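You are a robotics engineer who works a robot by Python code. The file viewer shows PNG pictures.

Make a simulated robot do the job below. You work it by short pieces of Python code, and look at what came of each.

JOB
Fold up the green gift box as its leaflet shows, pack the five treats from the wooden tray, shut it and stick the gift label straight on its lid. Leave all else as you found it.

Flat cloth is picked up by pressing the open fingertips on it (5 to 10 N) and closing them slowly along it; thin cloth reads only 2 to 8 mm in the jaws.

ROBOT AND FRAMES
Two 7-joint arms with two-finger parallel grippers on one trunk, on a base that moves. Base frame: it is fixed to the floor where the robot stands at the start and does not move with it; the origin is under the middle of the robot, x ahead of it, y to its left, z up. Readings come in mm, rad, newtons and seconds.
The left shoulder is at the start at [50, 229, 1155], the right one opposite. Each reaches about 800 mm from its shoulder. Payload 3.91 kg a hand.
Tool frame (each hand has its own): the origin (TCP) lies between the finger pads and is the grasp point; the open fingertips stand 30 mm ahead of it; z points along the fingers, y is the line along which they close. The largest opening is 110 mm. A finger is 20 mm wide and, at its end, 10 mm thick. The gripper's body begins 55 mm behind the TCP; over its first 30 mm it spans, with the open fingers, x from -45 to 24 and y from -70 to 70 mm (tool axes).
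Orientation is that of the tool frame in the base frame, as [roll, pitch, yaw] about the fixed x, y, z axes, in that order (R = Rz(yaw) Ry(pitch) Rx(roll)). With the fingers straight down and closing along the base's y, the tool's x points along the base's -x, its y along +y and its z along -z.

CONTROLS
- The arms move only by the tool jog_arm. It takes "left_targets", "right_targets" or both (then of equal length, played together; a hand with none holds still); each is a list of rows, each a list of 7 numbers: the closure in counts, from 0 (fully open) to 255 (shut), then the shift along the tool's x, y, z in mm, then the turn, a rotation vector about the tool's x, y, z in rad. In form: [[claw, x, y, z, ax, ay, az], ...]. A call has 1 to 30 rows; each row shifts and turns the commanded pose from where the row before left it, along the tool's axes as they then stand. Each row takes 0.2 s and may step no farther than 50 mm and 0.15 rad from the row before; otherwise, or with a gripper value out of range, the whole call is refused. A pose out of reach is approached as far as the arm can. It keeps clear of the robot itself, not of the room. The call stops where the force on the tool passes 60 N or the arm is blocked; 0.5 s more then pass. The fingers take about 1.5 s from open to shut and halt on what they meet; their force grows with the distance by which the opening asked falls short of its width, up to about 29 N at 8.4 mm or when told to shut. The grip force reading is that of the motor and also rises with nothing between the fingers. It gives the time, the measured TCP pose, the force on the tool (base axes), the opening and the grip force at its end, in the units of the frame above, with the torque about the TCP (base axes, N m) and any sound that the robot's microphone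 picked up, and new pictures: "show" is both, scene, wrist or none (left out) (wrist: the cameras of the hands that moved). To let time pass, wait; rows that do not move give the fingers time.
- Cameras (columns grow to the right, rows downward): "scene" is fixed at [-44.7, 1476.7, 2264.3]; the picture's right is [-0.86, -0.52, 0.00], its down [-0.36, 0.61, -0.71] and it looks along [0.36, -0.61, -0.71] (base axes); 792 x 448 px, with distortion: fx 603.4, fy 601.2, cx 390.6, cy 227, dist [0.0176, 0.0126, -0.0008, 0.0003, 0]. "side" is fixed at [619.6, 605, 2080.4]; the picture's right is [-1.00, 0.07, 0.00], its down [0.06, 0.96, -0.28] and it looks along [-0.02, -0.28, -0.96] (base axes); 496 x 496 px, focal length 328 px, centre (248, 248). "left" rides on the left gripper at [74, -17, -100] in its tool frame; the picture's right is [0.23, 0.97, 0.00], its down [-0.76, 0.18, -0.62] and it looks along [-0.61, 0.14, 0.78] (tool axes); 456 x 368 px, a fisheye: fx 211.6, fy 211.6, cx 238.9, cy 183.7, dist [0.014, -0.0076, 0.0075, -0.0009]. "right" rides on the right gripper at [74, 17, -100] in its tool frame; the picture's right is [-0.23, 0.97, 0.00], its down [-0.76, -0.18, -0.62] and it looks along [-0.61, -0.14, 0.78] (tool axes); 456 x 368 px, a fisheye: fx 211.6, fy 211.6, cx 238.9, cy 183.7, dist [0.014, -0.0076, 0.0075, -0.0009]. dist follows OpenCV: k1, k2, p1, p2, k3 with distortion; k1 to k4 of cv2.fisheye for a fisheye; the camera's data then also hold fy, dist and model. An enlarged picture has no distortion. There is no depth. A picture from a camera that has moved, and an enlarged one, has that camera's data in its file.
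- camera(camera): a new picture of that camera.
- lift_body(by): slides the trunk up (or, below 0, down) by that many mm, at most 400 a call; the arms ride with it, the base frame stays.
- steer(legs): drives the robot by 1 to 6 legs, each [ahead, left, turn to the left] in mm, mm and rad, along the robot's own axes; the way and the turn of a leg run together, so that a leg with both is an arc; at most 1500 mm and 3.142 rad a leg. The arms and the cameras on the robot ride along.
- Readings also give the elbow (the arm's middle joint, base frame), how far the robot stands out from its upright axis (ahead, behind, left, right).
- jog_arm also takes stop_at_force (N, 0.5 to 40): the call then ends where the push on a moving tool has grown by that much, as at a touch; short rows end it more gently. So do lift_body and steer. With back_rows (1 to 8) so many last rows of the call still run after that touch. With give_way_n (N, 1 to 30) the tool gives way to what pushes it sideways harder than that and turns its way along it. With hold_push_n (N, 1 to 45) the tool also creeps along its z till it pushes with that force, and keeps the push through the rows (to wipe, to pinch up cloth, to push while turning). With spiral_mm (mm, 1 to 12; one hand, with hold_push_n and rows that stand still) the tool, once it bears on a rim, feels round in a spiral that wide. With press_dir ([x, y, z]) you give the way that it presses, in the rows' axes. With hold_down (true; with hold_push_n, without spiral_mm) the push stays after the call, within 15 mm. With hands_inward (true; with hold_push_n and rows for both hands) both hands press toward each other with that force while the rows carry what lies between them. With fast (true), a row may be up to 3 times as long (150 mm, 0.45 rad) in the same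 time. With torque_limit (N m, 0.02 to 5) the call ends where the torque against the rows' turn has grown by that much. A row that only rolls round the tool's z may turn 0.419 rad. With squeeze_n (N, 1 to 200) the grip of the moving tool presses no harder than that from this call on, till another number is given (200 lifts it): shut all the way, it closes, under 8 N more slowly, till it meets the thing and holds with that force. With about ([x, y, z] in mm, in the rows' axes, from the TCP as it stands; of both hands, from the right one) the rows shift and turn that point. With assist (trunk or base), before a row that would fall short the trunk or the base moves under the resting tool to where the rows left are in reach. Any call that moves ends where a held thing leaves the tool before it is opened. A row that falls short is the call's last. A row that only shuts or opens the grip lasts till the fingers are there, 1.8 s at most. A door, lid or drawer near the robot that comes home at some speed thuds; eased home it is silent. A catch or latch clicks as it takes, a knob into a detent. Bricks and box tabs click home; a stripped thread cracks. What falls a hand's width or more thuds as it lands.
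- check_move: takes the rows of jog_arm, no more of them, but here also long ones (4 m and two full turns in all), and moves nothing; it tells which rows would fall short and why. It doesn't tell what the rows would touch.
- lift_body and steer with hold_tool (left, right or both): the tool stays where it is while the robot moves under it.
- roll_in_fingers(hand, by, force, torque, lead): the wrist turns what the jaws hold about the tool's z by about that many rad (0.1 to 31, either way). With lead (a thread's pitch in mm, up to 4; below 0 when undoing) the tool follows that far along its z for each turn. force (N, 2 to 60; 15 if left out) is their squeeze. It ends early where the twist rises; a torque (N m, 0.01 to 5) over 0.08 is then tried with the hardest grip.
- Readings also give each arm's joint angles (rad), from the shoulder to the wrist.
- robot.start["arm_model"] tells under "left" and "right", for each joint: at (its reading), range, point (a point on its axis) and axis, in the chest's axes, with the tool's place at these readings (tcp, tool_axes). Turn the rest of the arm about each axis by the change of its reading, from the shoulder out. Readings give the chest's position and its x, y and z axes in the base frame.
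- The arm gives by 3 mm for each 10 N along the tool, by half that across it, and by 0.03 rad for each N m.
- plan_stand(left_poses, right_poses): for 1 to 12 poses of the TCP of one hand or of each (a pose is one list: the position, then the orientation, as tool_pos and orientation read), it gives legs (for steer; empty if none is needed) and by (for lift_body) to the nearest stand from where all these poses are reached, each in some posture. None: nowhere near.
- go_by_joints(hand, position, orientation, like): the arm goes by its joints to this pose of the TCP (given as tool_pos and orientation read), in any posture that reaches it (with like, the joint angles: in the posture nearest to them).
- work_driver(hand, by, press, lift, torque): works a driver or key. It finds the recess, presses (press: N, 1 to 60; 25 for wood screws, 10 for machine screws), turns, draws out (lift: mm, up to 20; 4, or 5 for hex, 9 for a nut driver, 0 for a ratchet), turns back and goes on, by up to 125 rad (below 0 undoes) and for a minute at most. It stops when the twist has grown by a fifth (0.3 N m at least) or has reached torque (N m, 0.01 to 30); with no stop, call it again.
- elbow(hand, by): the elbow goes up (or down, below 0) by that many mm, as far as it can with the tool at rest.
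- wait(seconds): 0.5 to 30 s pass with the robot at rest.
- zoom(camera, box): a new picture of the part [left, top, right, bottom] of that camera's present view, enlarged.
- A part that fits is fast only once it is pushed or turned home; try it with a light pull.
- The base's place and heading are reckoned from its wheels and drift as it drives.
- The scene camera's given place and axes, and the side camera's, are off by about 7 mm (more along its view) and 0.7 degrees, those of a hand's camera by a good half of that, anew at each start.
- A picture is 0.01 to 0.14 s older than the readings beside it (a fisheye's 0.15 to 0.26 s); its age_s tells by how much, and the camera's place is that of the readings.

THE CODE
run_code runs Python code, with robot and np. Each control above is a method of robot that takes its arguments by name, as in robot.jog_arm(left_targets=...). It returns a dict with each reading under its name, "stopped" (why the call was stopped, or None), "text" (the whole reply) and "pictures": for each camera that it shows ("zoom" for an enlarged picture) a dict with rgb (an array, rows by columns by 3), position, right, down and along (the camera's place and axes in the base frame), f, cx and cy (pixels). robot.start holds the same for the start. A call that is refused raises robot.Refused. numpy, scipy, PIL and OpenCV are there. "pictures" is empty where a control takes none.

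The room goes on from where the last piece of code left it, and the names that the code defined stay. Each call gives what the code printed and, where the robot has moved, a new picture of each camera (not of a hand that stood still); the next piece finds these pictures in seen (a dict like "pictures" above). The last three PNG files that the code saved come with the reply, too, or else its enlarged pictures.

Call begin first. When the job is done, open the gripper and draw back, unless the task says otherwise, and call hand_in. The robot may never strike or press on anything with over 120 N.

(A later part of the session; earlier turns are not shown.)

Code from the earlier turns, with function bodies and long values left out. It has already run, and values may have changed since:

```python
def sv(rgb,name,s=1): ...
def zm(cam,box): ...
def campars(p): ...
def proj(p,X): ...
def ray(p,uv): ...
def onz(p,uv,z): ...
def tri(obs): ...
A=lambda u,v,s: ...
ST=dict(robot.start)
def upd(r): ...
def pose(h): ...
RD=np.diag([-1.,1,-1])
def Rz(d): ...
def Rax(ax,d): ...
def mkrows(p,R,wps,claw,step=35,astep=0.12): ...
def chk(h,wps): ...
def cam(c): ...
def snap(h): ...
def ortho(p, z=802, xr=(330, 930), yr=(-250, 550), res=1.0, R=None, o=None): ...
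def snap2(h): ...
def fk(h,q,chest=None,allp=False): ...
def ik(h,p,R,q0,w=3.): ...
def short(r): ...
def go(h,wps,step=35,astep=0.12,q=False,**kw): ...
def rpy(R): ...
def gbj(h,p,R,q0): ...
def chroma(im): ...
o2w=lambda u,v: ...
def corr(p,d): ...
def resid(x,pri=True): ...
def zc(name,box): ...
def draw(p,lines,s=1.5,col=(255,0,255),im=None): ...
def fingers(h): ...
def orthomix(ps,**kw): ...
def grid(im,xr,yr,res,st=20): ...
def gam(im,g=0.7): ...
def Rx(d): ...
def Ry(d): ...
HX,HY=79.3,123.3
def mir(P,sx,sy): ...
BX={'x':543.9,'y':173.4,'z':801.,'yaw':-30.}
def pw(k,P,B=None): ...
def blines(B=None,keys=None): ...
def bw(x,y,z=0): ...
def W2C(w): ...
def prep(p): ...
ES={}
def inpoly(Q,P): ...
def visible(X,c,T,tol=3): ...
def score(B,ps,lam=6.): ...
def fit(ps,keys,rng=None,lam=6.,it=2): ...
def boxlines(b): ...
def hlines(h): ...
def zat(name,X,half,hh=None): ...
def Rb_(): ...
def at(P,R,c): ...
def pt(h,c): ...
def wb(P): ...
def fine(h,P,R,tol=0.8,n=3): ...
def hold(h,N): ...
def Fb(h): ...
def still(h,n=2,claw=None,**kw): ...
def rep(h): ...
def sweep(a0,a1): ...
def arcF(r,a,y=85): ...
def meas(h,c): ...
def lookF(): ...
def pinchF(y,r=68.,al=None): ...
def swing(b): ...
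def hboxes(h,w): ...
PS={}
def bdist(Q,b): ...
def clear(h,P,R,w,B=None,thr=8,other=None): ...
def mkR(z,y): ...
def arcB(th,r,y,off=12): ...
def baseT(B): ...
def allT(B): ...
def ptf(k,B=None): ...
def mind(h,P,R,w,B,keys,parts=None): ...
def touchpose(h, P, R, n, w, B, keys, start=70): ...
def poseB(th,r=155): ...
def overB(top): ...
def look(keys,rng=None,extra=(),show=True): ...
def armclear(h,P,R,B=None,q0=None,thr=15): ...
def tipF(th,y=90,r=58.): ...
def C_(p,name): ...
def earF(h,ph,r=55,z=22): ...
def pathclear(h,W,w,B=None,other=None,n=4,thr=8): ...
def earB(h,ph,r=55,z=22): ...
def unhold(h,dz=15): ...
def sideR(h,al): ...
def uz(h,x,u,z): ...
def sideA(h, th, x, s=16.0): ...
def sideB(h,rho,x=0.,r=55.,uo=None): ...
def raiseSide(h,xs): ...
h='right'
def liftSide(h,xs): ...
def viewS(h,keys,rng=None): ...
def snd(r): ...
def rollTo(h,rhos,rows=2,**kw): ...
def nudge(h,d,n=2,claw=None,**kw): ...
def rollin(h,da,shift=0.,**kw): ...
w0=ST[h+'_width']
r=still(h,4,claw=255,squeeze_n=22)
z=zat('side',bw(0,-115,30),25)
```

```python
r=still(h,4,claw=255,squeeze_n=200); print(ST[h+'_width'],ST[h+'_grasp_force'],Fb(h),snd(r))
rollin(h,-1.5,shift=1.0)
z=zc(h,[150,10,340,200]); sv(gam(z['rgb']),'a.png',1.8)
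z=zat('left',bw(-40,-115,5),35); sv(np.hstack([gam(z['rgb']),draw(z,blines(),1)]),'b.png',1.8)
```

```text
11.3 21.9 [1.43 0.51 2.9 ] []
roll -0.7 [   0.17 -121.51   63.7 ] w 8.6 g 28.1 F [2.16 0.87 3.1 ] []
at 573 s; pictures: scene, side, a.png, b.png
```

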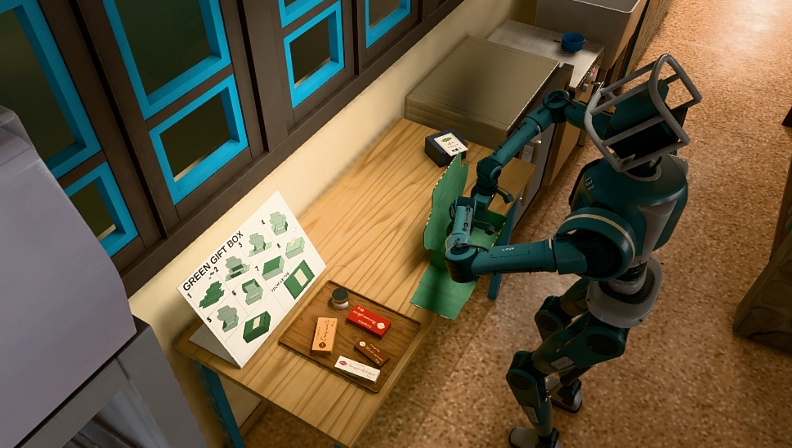

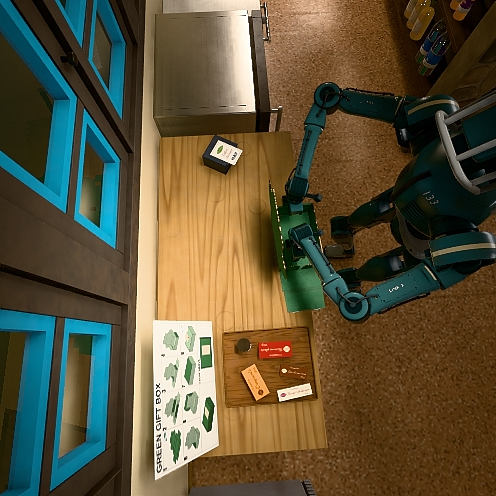

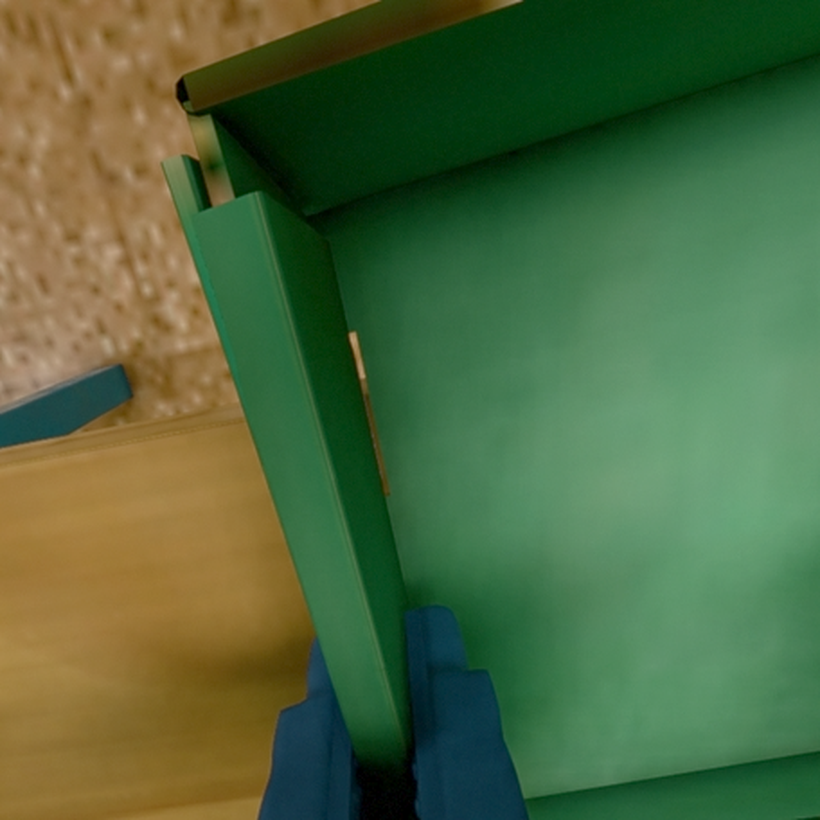

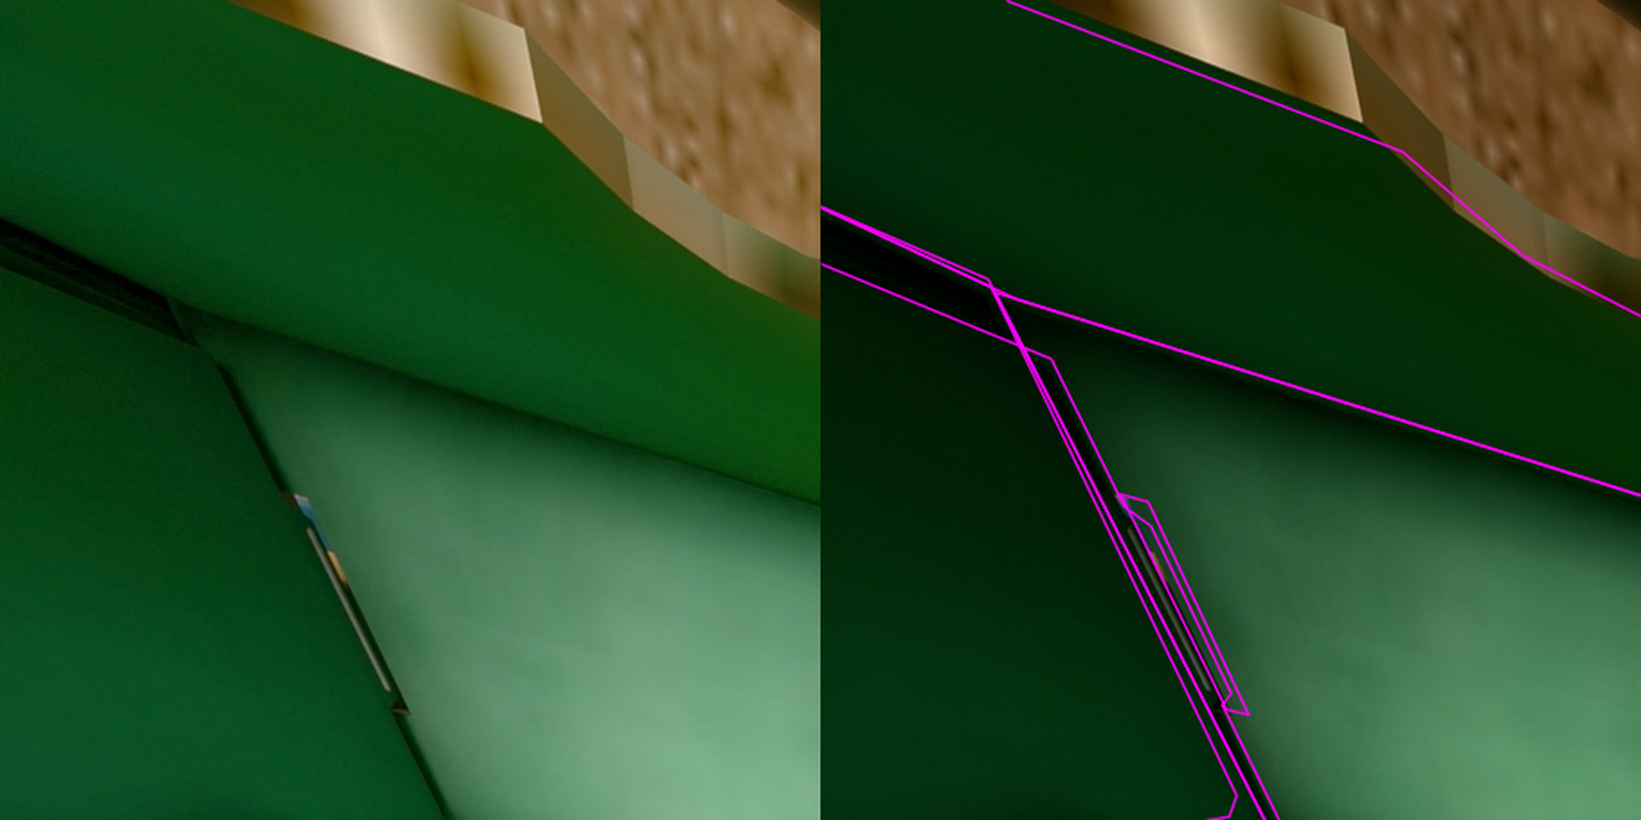

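```python
r=still(h,5,claw=255,squeeze_n=12); print(ST[h+'_width'],ST[h+'_grasp_force'],Fb(h),snd(r))
ims=[gam(zat('left',bw(-40,-115,5),35)['rgb'])]
for i in range(4):
    nudge(h,[0,0,-3.5],3)
    if Fb(h)[2]>26: break
ims.append(gam(zat('left',bw(-40,-115,5),35)['rgb'])); sv(np.hstack(ims),'b.png',1.8)
z=zc(h,[150,10,340,200]); sv(gam(z['rgb']),'a.png',1.8)
```

```text
9.1 12.9 [3.21 1.6  2.7 ] []
nudge [   0.28 -121.31   62.3 ] w 9.1 g 13.2 F [ 0.56 -0.64 11.2 ] []
nudge [   0.18 -121.31   62.  ] w 9.1 g 13.3 F [ 1.1   0.03 15.6 ] ['heard: click, click']
nudge [  -1.06 -121.93   55.4 ] w 9.5 g 10.8 F [ 0.75 -0.85 14.3 ] []
nudge [  -0.17 -122.19   53.2 ] w 9.5 g 10.7 F [ 1.7  -0.11 14.3 ] []
at 580 s; pictures: scene, right, side, b.png, a.png
```

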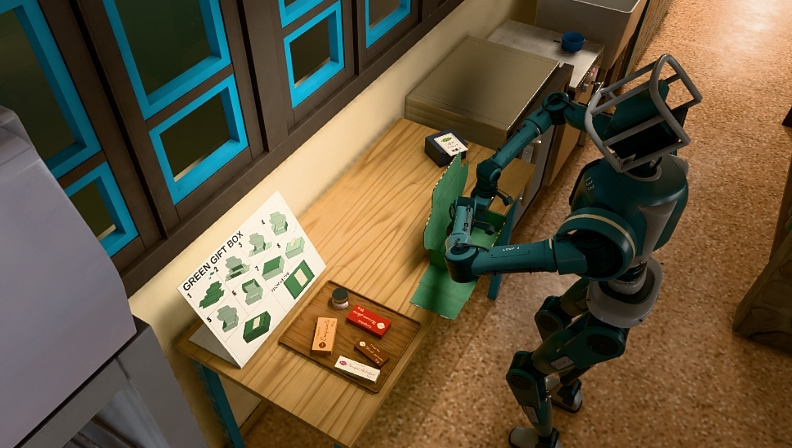

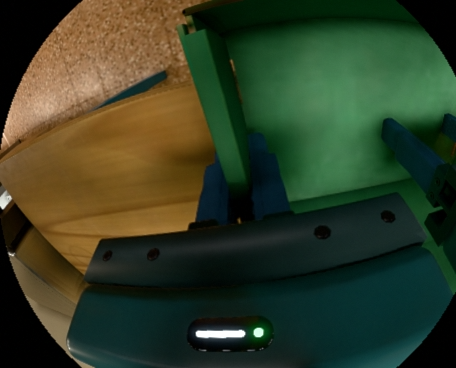

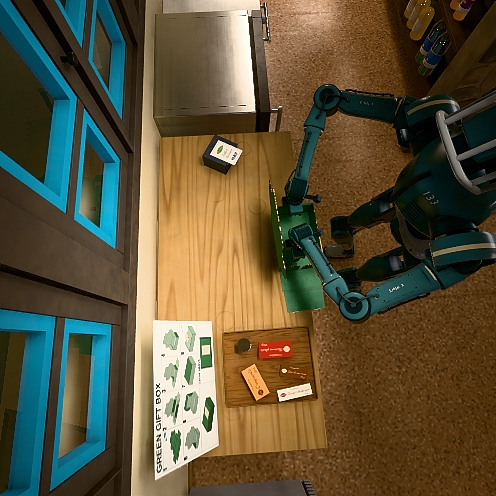

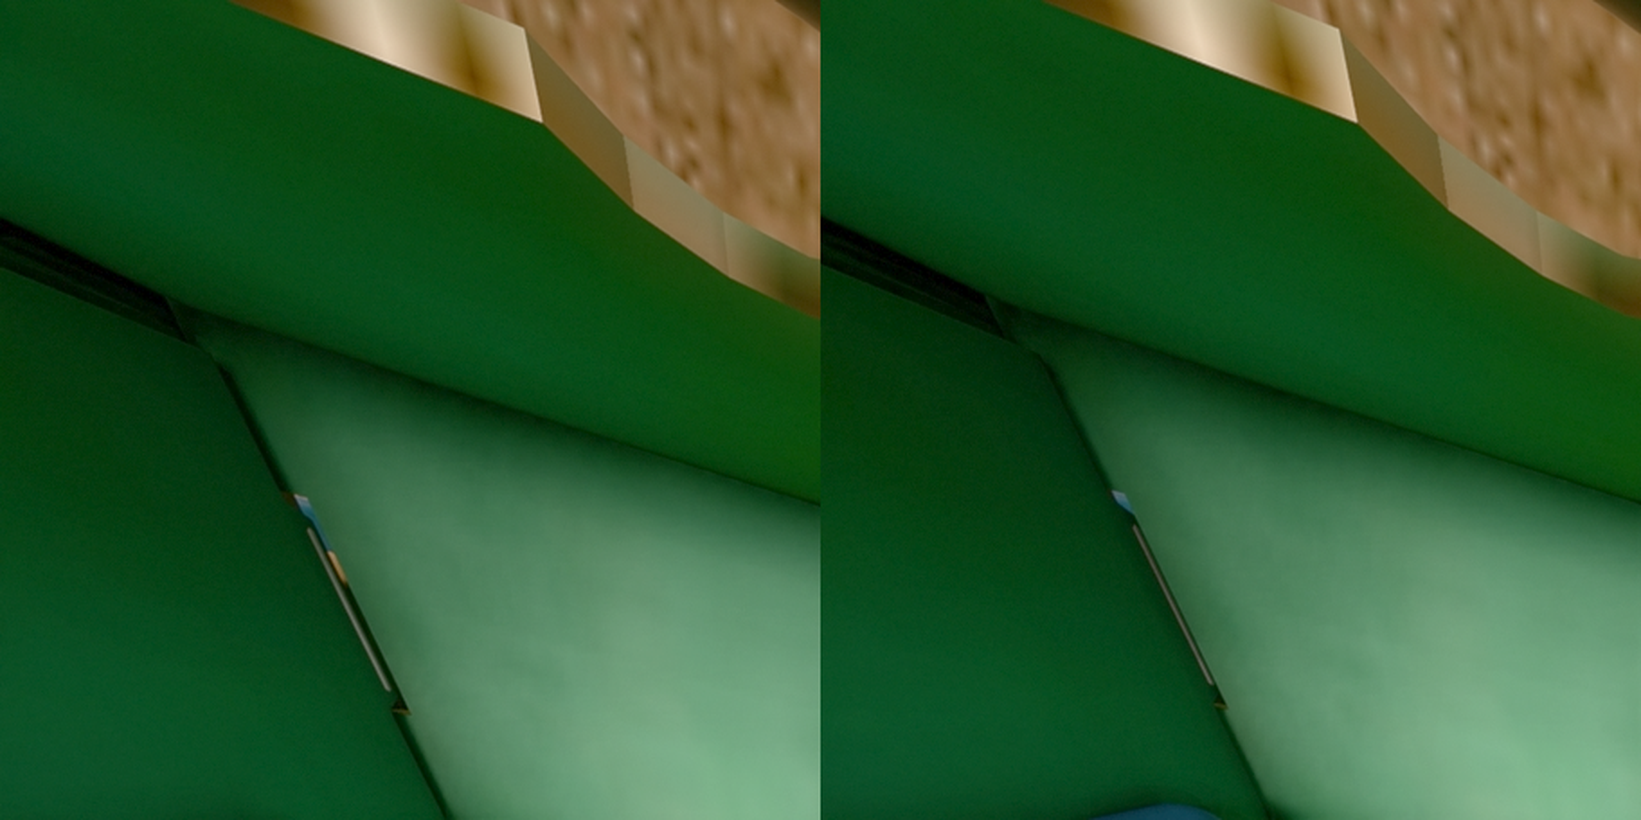

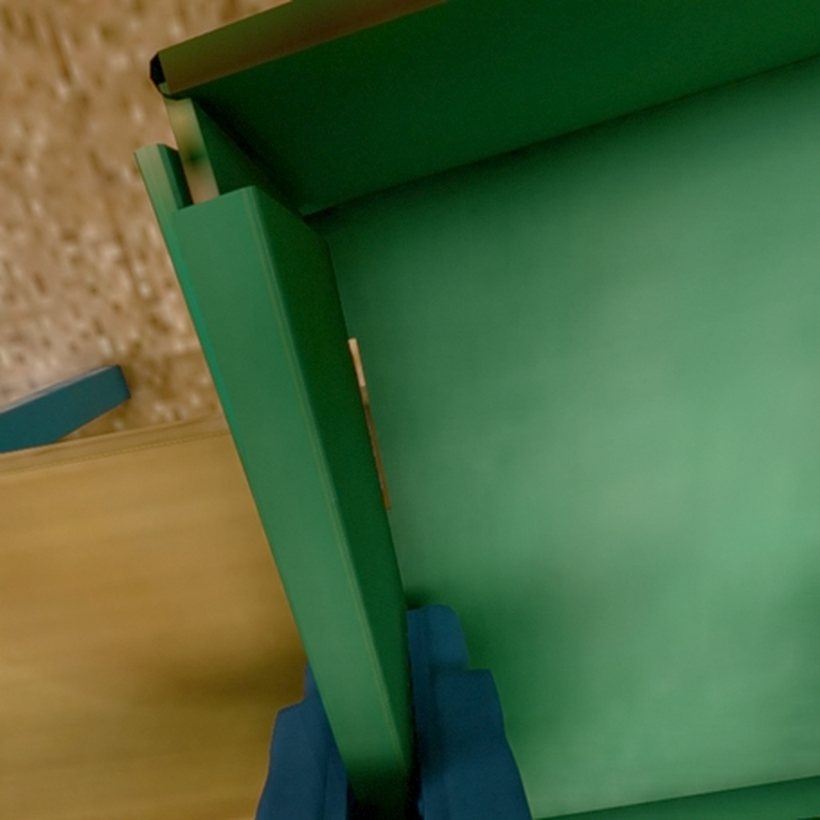

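```python
r=still(h,5,claw=W2C(16),squeeze_n=200); print(ST[h+'_width'],Fb(h),snd(r))
r=still(h,4,claw=W2C(45)); print(ST[h+'_width'],Fb(h),snd(r))
p,R=pose(h); r=go(h,[(p+[0,0,80],R)],step=15)
BX.update(oR=90,rR=90,iR=90,eFR=90,eBR=90); viewS(h,['x','y','yaw','oR','F','B'])
sv(gam(zat('left',bw(-40,-115,5),35)['rgb']),'c.png',1.5)
```

```text
16.3 [-0.39  0.12  0.4 ] []
44.2 [-0.94 -0.54  0.  ] []
right p [400.9  92.2 925.8] z [-0.01, -0.03, -1.0] y [-0.05, 1.0, -0.02] F [-0.3  0.7 -0.2] w 44.2 g 0.0 | 
{'x': 398.8, 'y': 209.8, 'yaw': 4.0, 'oR': 91.2, 'F': 84.3, 'B': 86.5}
at 584 s; pictures: scene, right, side, a.png, b.png, c.png
```

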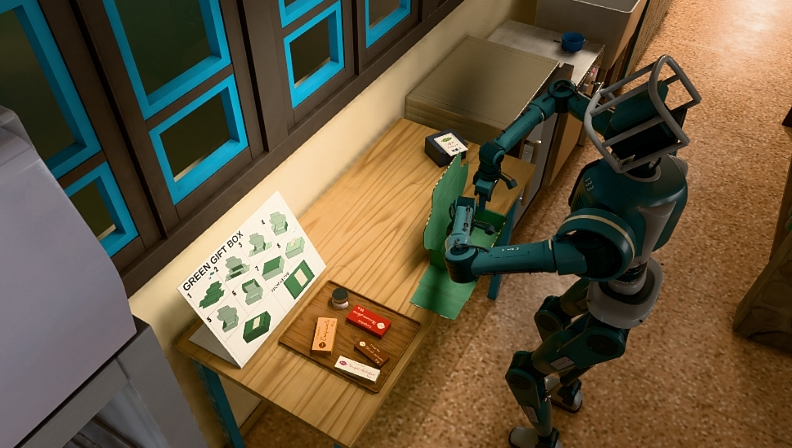

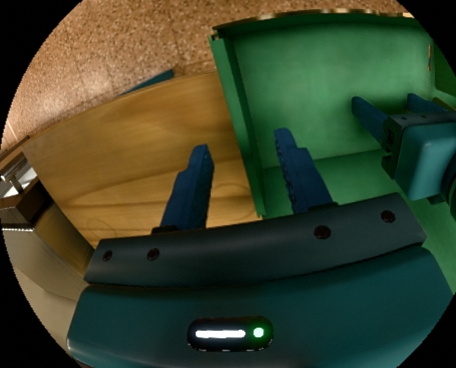

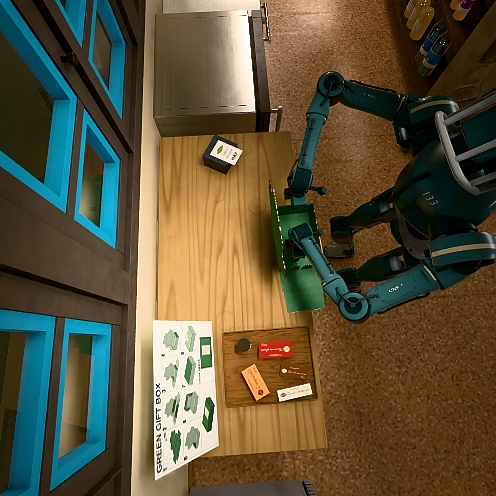

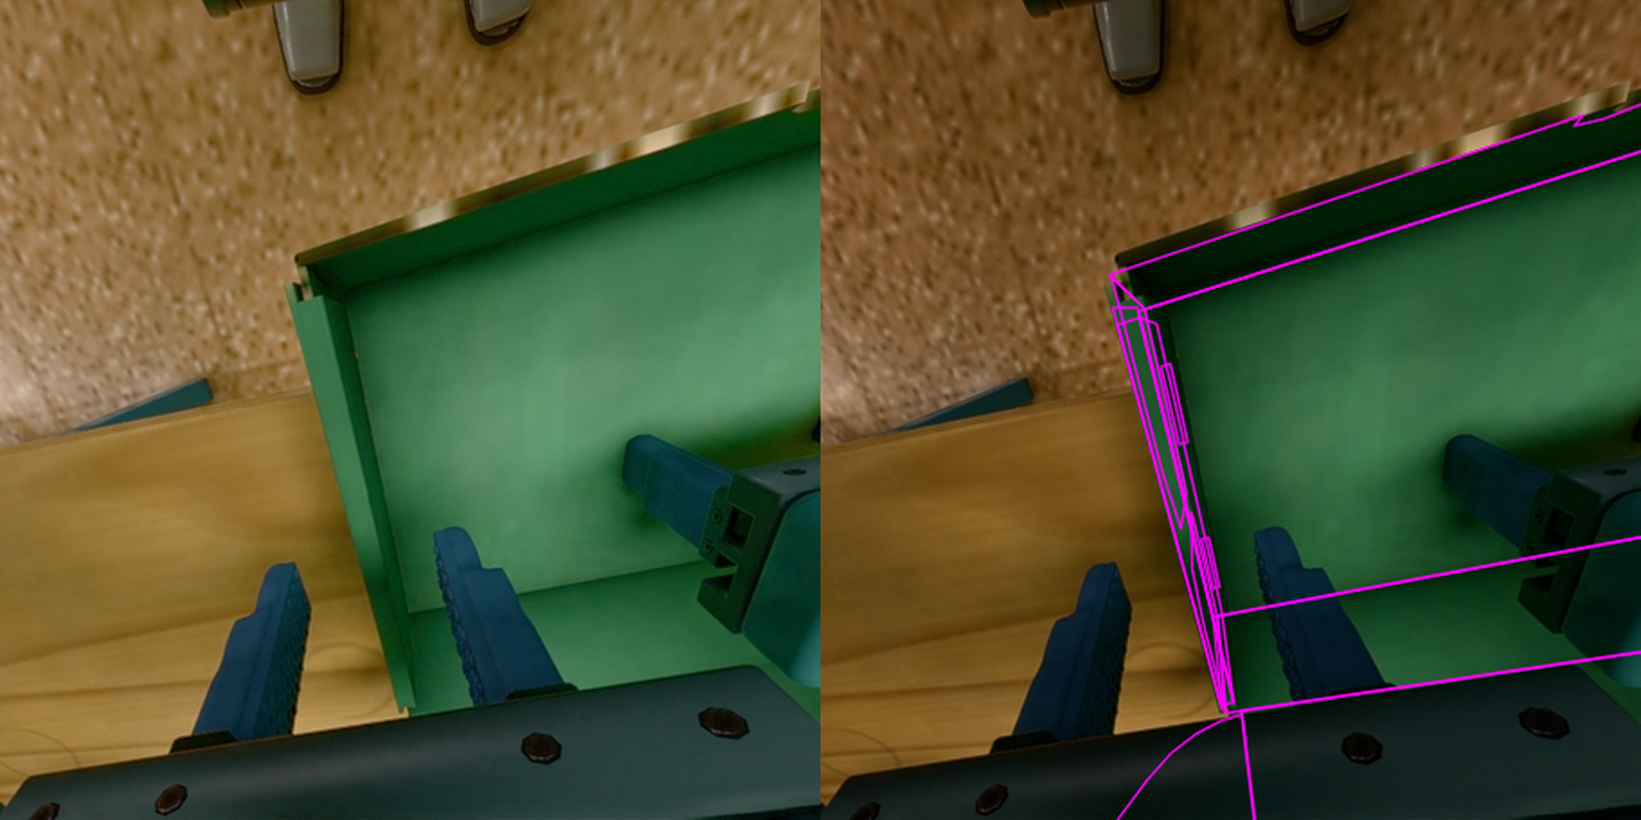

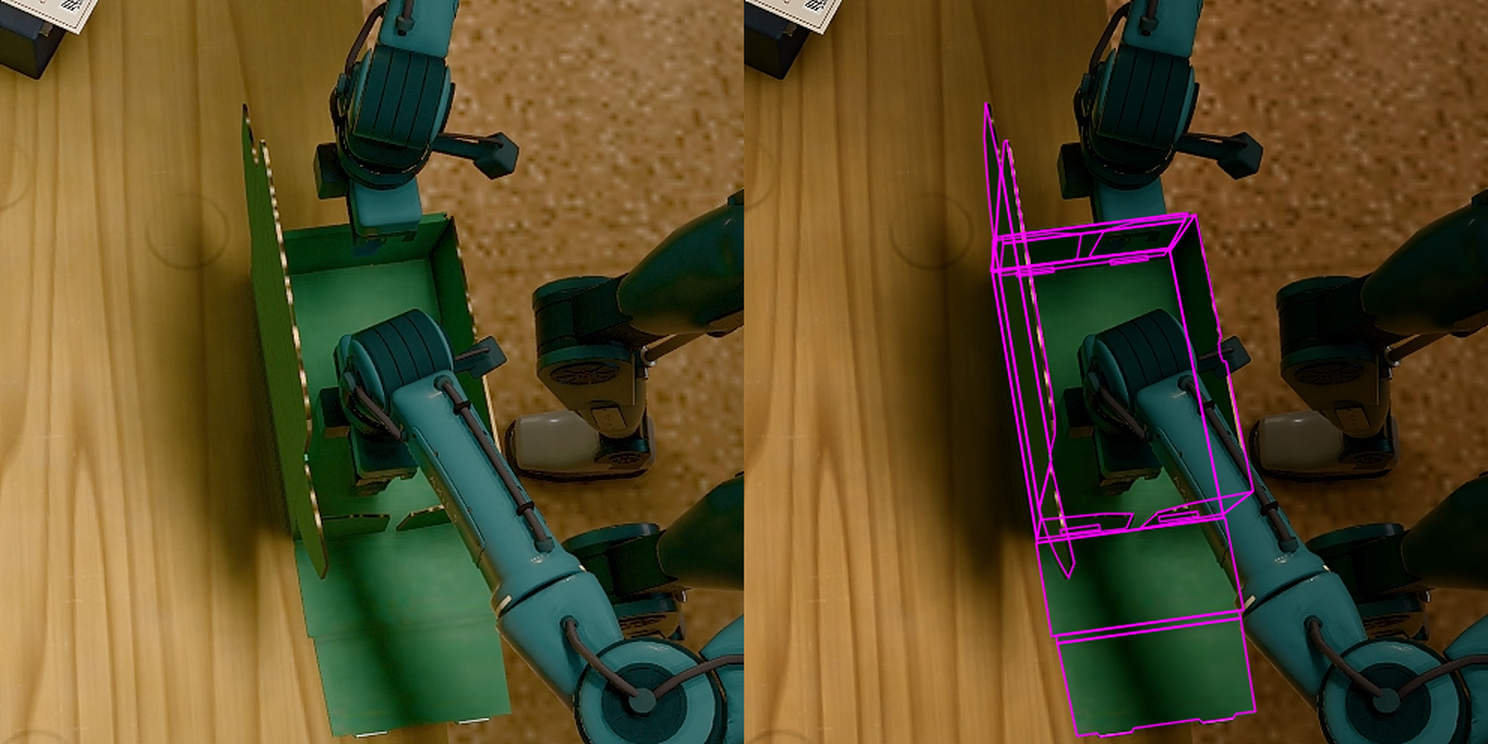

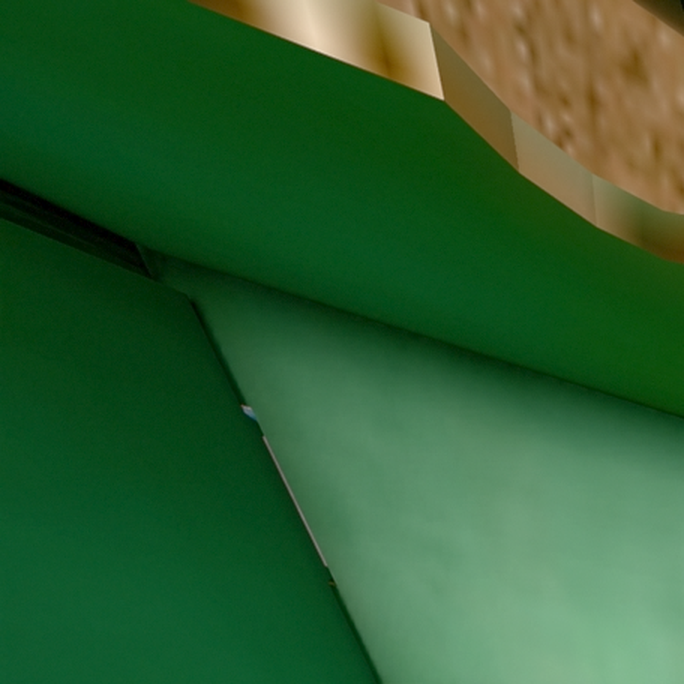

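```python
BX.update(x=397.3,y=211.3,yaw=3.7,F=86.5,B=86.3,oR=90)
unhold('left',95); p,R=pose('left'); go('left',[(bw(0,230,160),R,255)])
RR=Rb_()@RD
go('right',[(bw(12,-45,130),RR,W2C(70)),(bw(12,-45,43),RR)],q=True); fine('right',bw(12,-45,43),RR); hold('right',24); oth=pose('right')+(70,)
h='left'; upd(robot.wait(seconds=0.5)); viewS('left',['x','y','yaw','F','B','eFL','eBL'])
print(uz(h,-63,285,0))
```

```text
left p [381.6 440.6 961.2] z [-0.0, -0.0, -1.0] y [-0.07, 1.0, -0.0] F [0.1 0.  0.1] w 0.0 g 22.4 | 
right p [410.7 167.4 832.9] z [0.0, 0.0, -1.0] y [-0.06, 1.0, 0.0] F [-0.1 -0.7  1.1] w 69.3 g 0.0 | stopped in row 4 (right hand): touch
right p [410.8 167.6 832.5] z [0.0, -0.0, -1.0] y [-0.06, 1.0, -0.0] F [-4.3 -5.  24.4] w 69.4 g 0.3 | 
{'x': 396.3, 'y': 209.8, 'yaw': 3.6, 'F': 87.4, 'B': 86.4, 'eFL': 87.4, 'eBL': 86.4}
[315.37 490.24 800.  ]
at 595 s; pictures: scene, right, left, side, a.png, b.png
```

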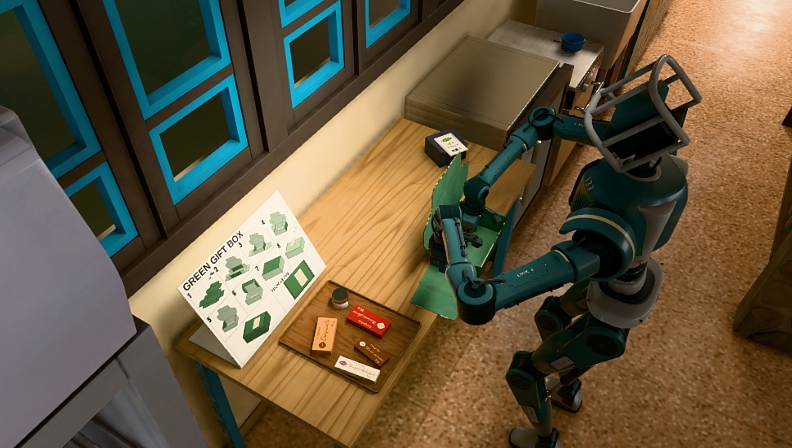

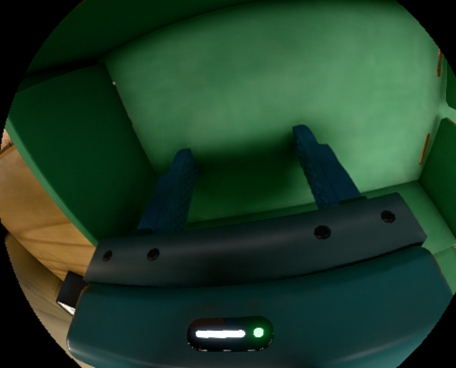

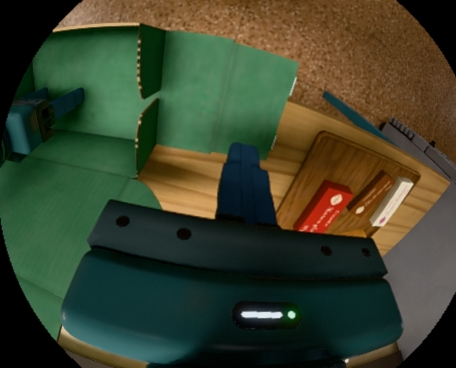

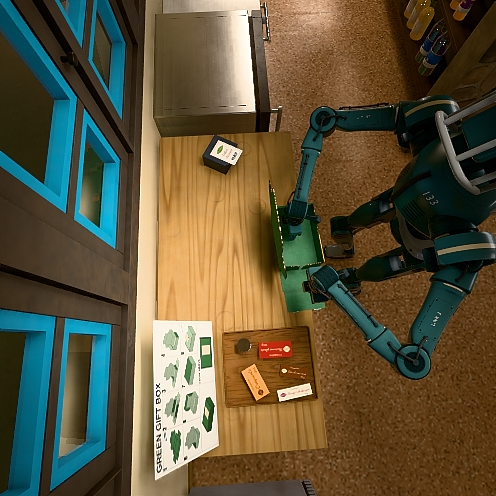

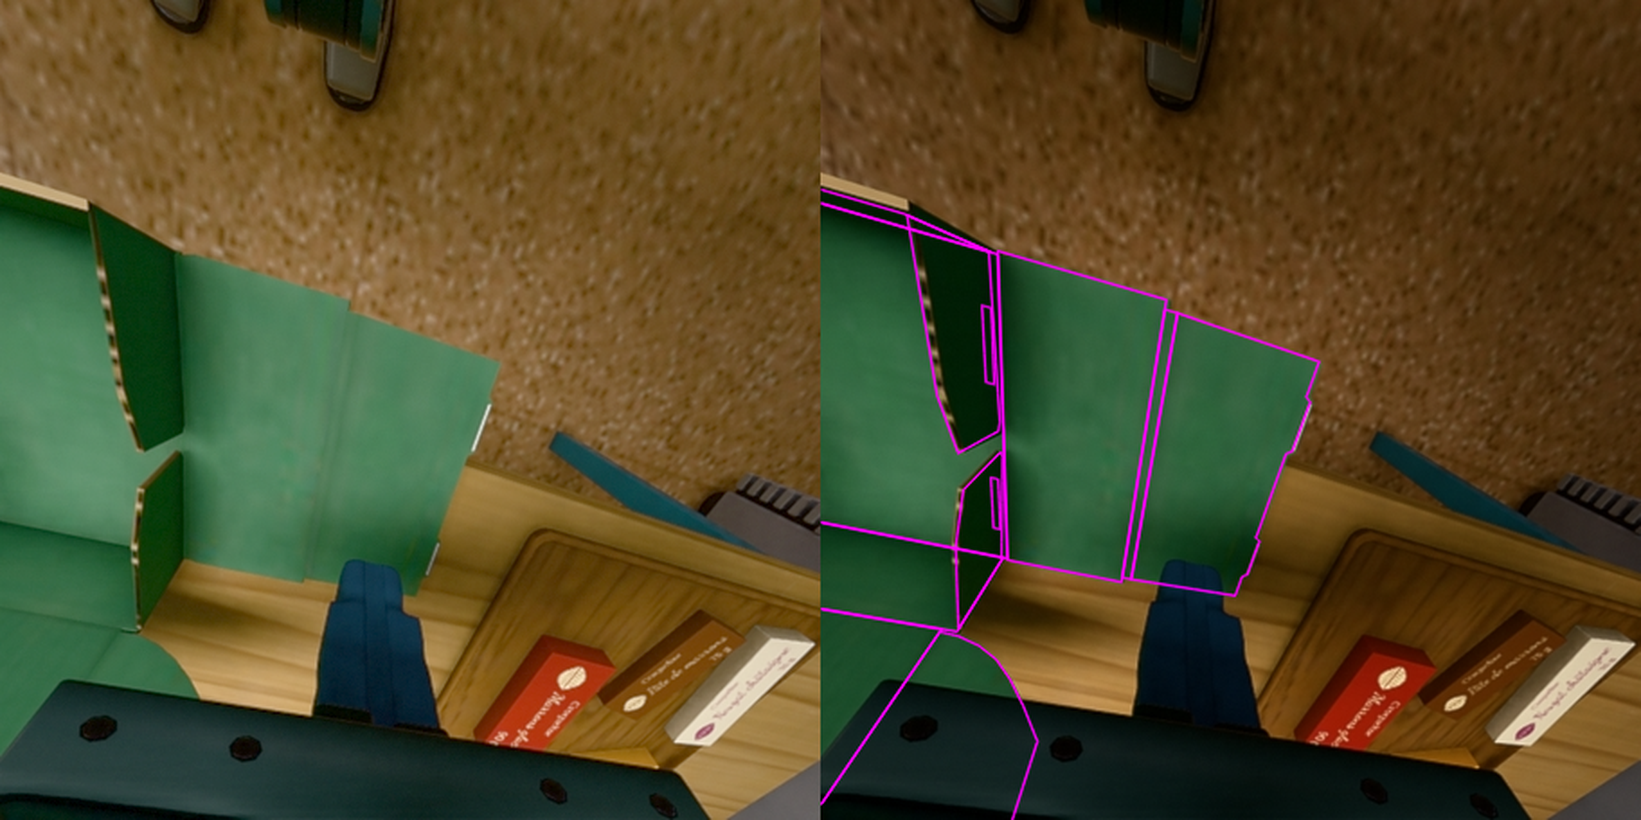

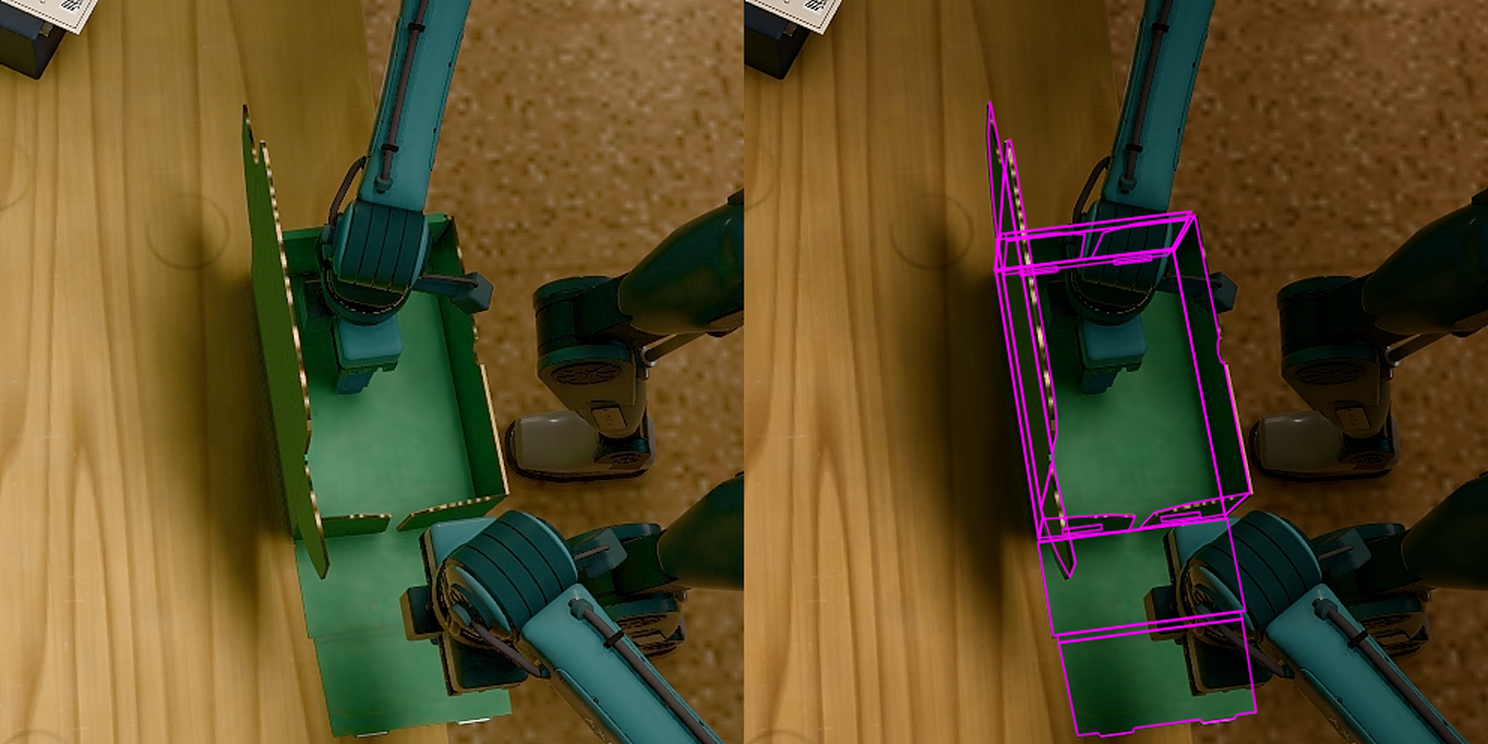

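```python
xs=-70.; Yo=Rb_()[:,1]; w0,_=sideA(h,0,xs)
W=[(w0[0]+Yo*22+[0,0,90],w0[1]),(w0[0]+Yo*22+[0,0,25],w0[1])]
for th in(40,60,75,85):
    w,B=sideA(h,th,xs if th<70 else 0); print(th,clear(h,w[0],w[1],0,B,other=oth),'| flap to dust flap',round(min(np.linalg.norm(pw('dL',PS['dL'],B)-q,axis=1).min() for q in pw('iL',ES['iL'][0],B)),1))
r=chk(h,W+[sideA(h,t,xs)[0][:2] for t in(0,30,60,75)]+[sideB(h,t)[0][:2] for t in(0,60,120,180)])
if 'every row' in r['text']:
    go(h,W); fine(h,*W[-1]); r=go(h,[(w0[0]+Yo*22,w0[1]),(w0[0]+Yo*3,w0[1])],step=6,stop_at_force=5)
    if not short(r):
        liftSide(h,xs)
        r=go(h,[sideA(h,80,xs)[0],sideA(h,80,0)[0],sideA(h,85,0)[0]],step=12,stop_at_force=6)
        for rhos in([0,8,16],[24,32,40]):
            if short(r): break
            r=go(h,[sideB(h,t)[0] for t in rhos],step=10,q=True,stop_at_force=12); upd(robot.wait(seconds=0.5)); print(rhos[-1],Fb(h))
        BX.update(oL=90,rL=20,iL=20,eFL=90,eBL=90); viewS(h,['oL','rL','iL','F','B'])
```

```text
40 tip-/iL:0 fin-/iL:6 | flap to dust flap 59.6
60 tip-/iL:0 fin-/iL:6 | flap to dust flap 23.7
75 tip-/iL:0 fin-/iL:3 | flap to dust flap 5.6
85 tip-/iL:1 fin-/iL:4 | flap to dust flap 6.1
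every row is in reach
left p [306.8 527.1 833.2] z [0.03, -0.5, -0.87] y [-0.05, 0.87, -0.5] F [-0.6  0.6  0.5] w 0.0 g 22.0 | 
left p [308.6 508.4 806.2] z [0.04, -0.5, -0.87] y [-0.06, 0.87, -0.5] F [0.2 0.2 0.3] w 0.0 g 22.1 | 
20 [-0.6   1.54  0.  ]
40 [ 0.83  1.95 -0.4 ]
75 [-1.37  0.49 -0.7 ]
left p [386.2 369.1 961.4] z [0.03, -0.5, -0.87] y [-0.06, 0.86, -0.5] F [-0.1  0.3 -0.3] w 0.0 g 21.9 | 
16 [-0.05  0.8   0.  ]
40 [-0.5   3.14  0.3 ]
{'oL': 87.7, 'rL': 20.9, 'iL': 20.5, 'F': 88.9, 'B': 85.7}
at 622 s; pictures: scene, left, side, a.png, b.png
```

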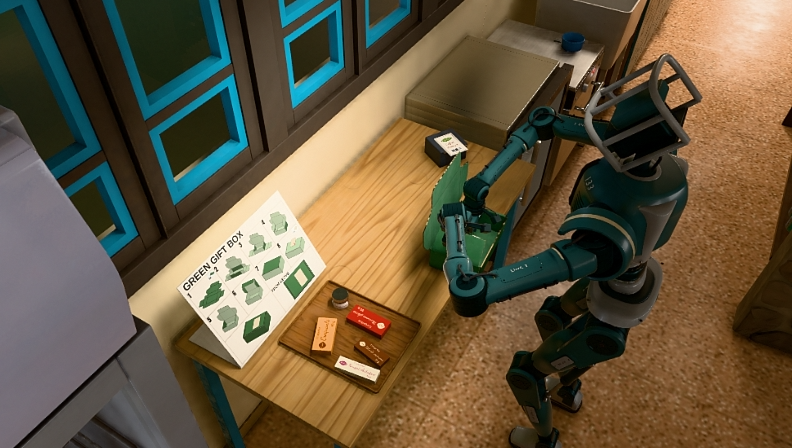

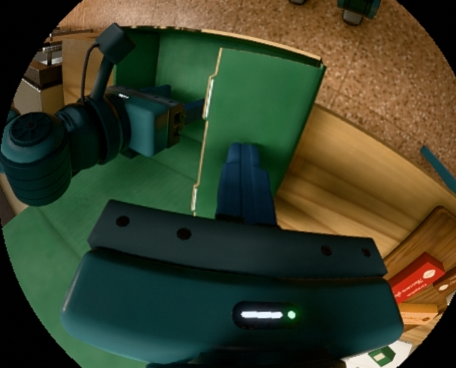

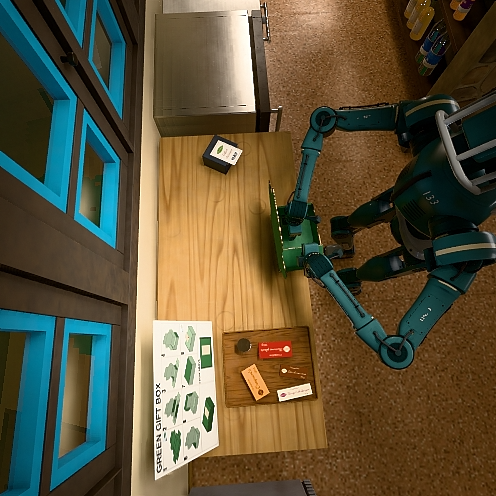

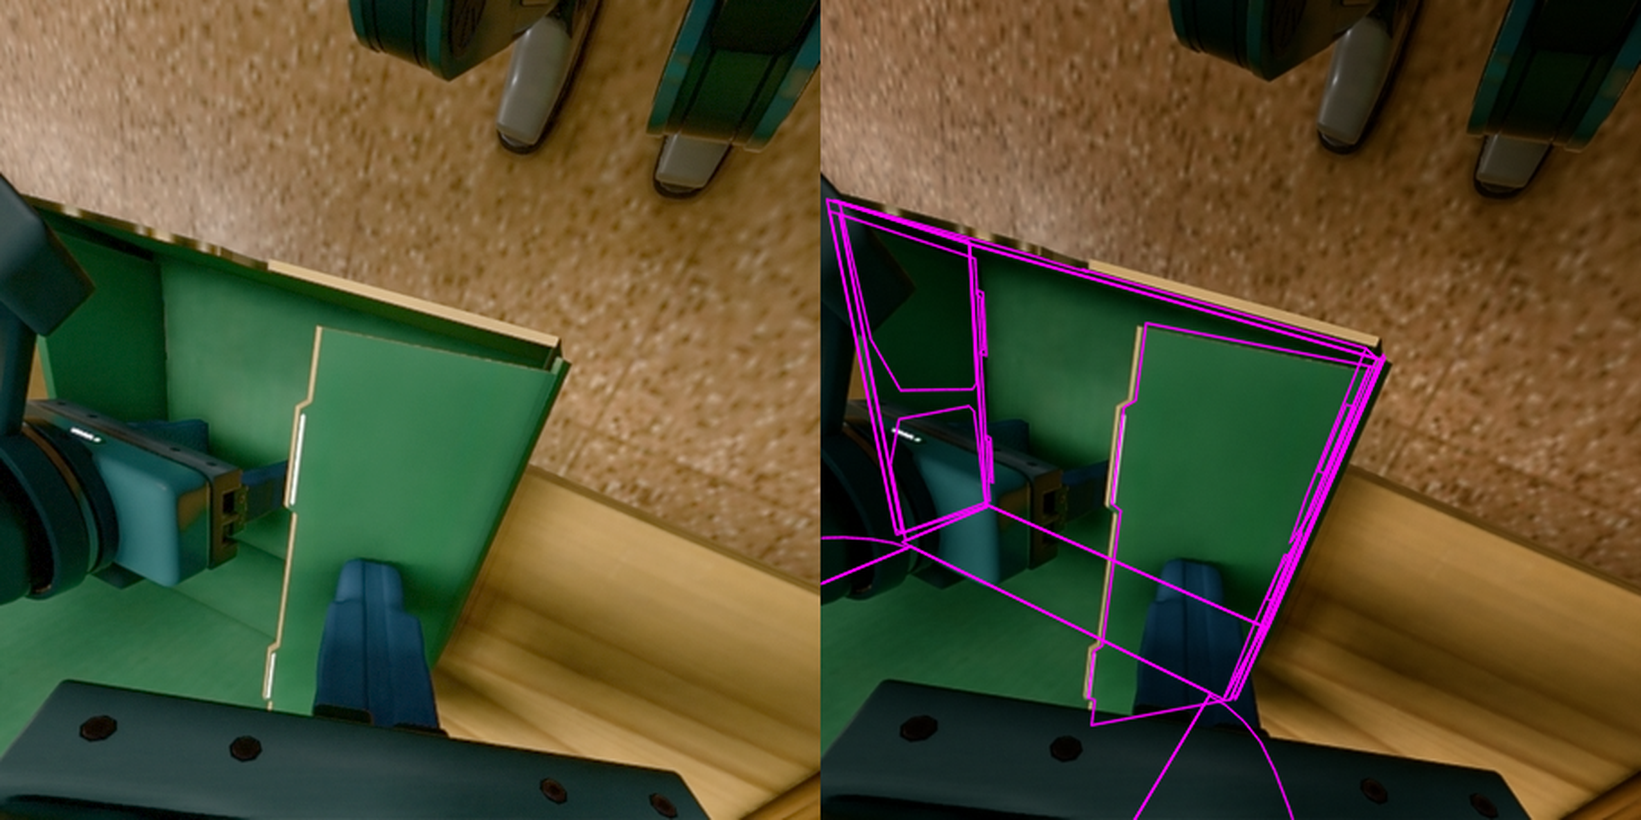

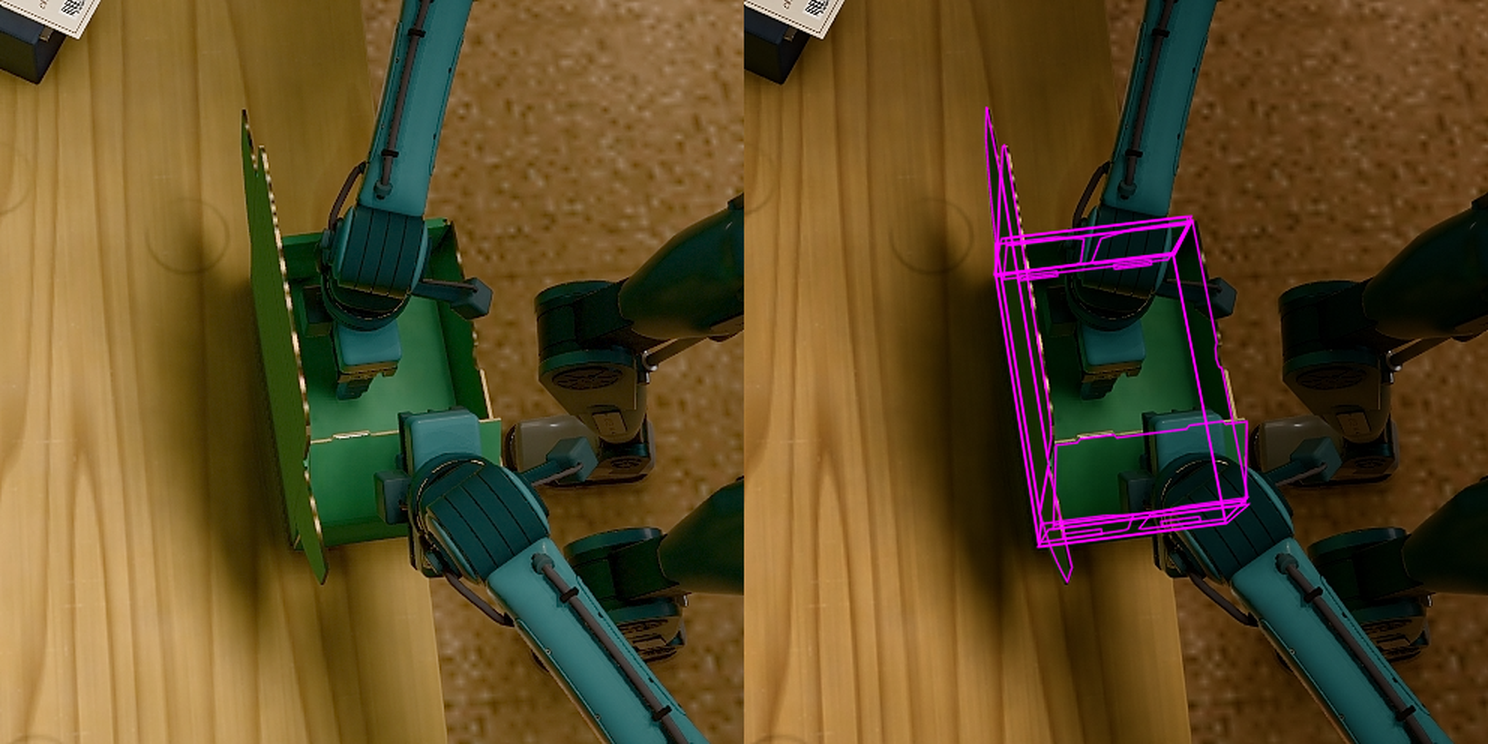

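```python
def sideB(h,rho,x=0.,r=55.,uo=None):
    sy=1 if h=='left' else -1; n='L' if sy>0 else 'R'; p=np.radians(rho)
    al=np.interp(rho,[0,40,100,125,148,180],[30,25,22,12,-2,-2]); b=np.radians(al)
    O=np.array([HY-6.4*np.sin(p/2),80.4+6.4*np.cos(p/2)]); e=np.array([-np.sin(p),np.cos(p)]); nn=np.array([np.cos(p),np.sin(p)])
    cl=np.array([np.cos(b),-np.sin(b)]); d=np.array([-np.sin(b),-np.cos(b)])
    k=cl@nn; I=O+r*e+1.4*nn+(10*cl if k>0 else 0)
    if uo is None: uo=np.interp(rho,[55,70,85,100,140,150],[150,142,133,127,127,128])
    w=0. if rho<45 else (uo-I[0])/np.cos(b)
    M=I+cl*w/2-30*d
    return (uz(h,x,*M),sideR(h,al),255 if w==0 else float(np.clip(255*(1-w/110),0,255))),{**BX,'o'+n:90,'r'+n:rho/2,'i'+n:rho/2},w
BX.update(oL=90,F=87.5)
for rho in(100,120,140,150,160):
    w,B,wd=sideB(h,rho); print(rho,clear(h,w[0],w[1],wd,B,other=oth,thr=5))
for rhos in([50],[60,70,80],[90,100],[110,120],[130,140],[150,158]):
    r=rollTo(h,rhos)
    if np.linalg.norm(Fb(h))>8 or ST[h+'_grasp_force']>8: break
z=zc(h,[150,10,340,200]); sv(gam(z['rgb']),'a.png',1.8)
```

```text
100 tip+/oL:2 tip-/iL:0
120 tip+/oL:2 tip-/iL:0
140 tip+/oL:3 fin+/oL:4 fin+/rL:4 tip-/iL:0
150 tip+/oL:2 fin+/oL:2 fin+/rL:2 tip-/iL:0
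160 tip+/oL:2 fin+/oL:2 fin+/rL:2 tip-/iL:0
50 w want 67.6 is 67.2 g 0.3 F [-0.08 -1.2   1.9 ] err [ 1.37 -1.39  1.34] [] 
80 w want 76.8 is 76.4 g 0.0 F [0.13 0.39 1.6 ] err [-0.76  1.83 -2.13] [] 
100 w want 68.0 is 68.5 g 0.4 F [-1.04  0.97  0.9 ] err [-1.44 -0.22  1.87] [] 
120 w want 59.3 is 62.0 g 1.0 F [ 0.16 -0.61  2.1 ] err [ 1.67 -0.36 -0.24] [] 
left p [390.5 314.5 872.5] z [0.0, -0.06, -1.0] y [-0.06, 1.0, -0.06] F [ 0.4 -1.3  0.8] w 49.2 g 0.9 | stopped in row 5 (left hand): the held thing left the tool; the commanded pose is now the measured one
140 w want 46.2 is 46.5 g 1.1 F [-0.06 -2.5   1.7 ] err [0.95 0.93 1.84] ['stopped in row 5 (left hand): the held thing left the tool; the commanded pose is now the measured one'] []
158 w want 32.9 is 32.8 g 2.2 F [-0.5   1.63  4.5 ] err [-0.7  -0.24  0.59] []
at 635 s; pictures: scene, left, side, a.png
```

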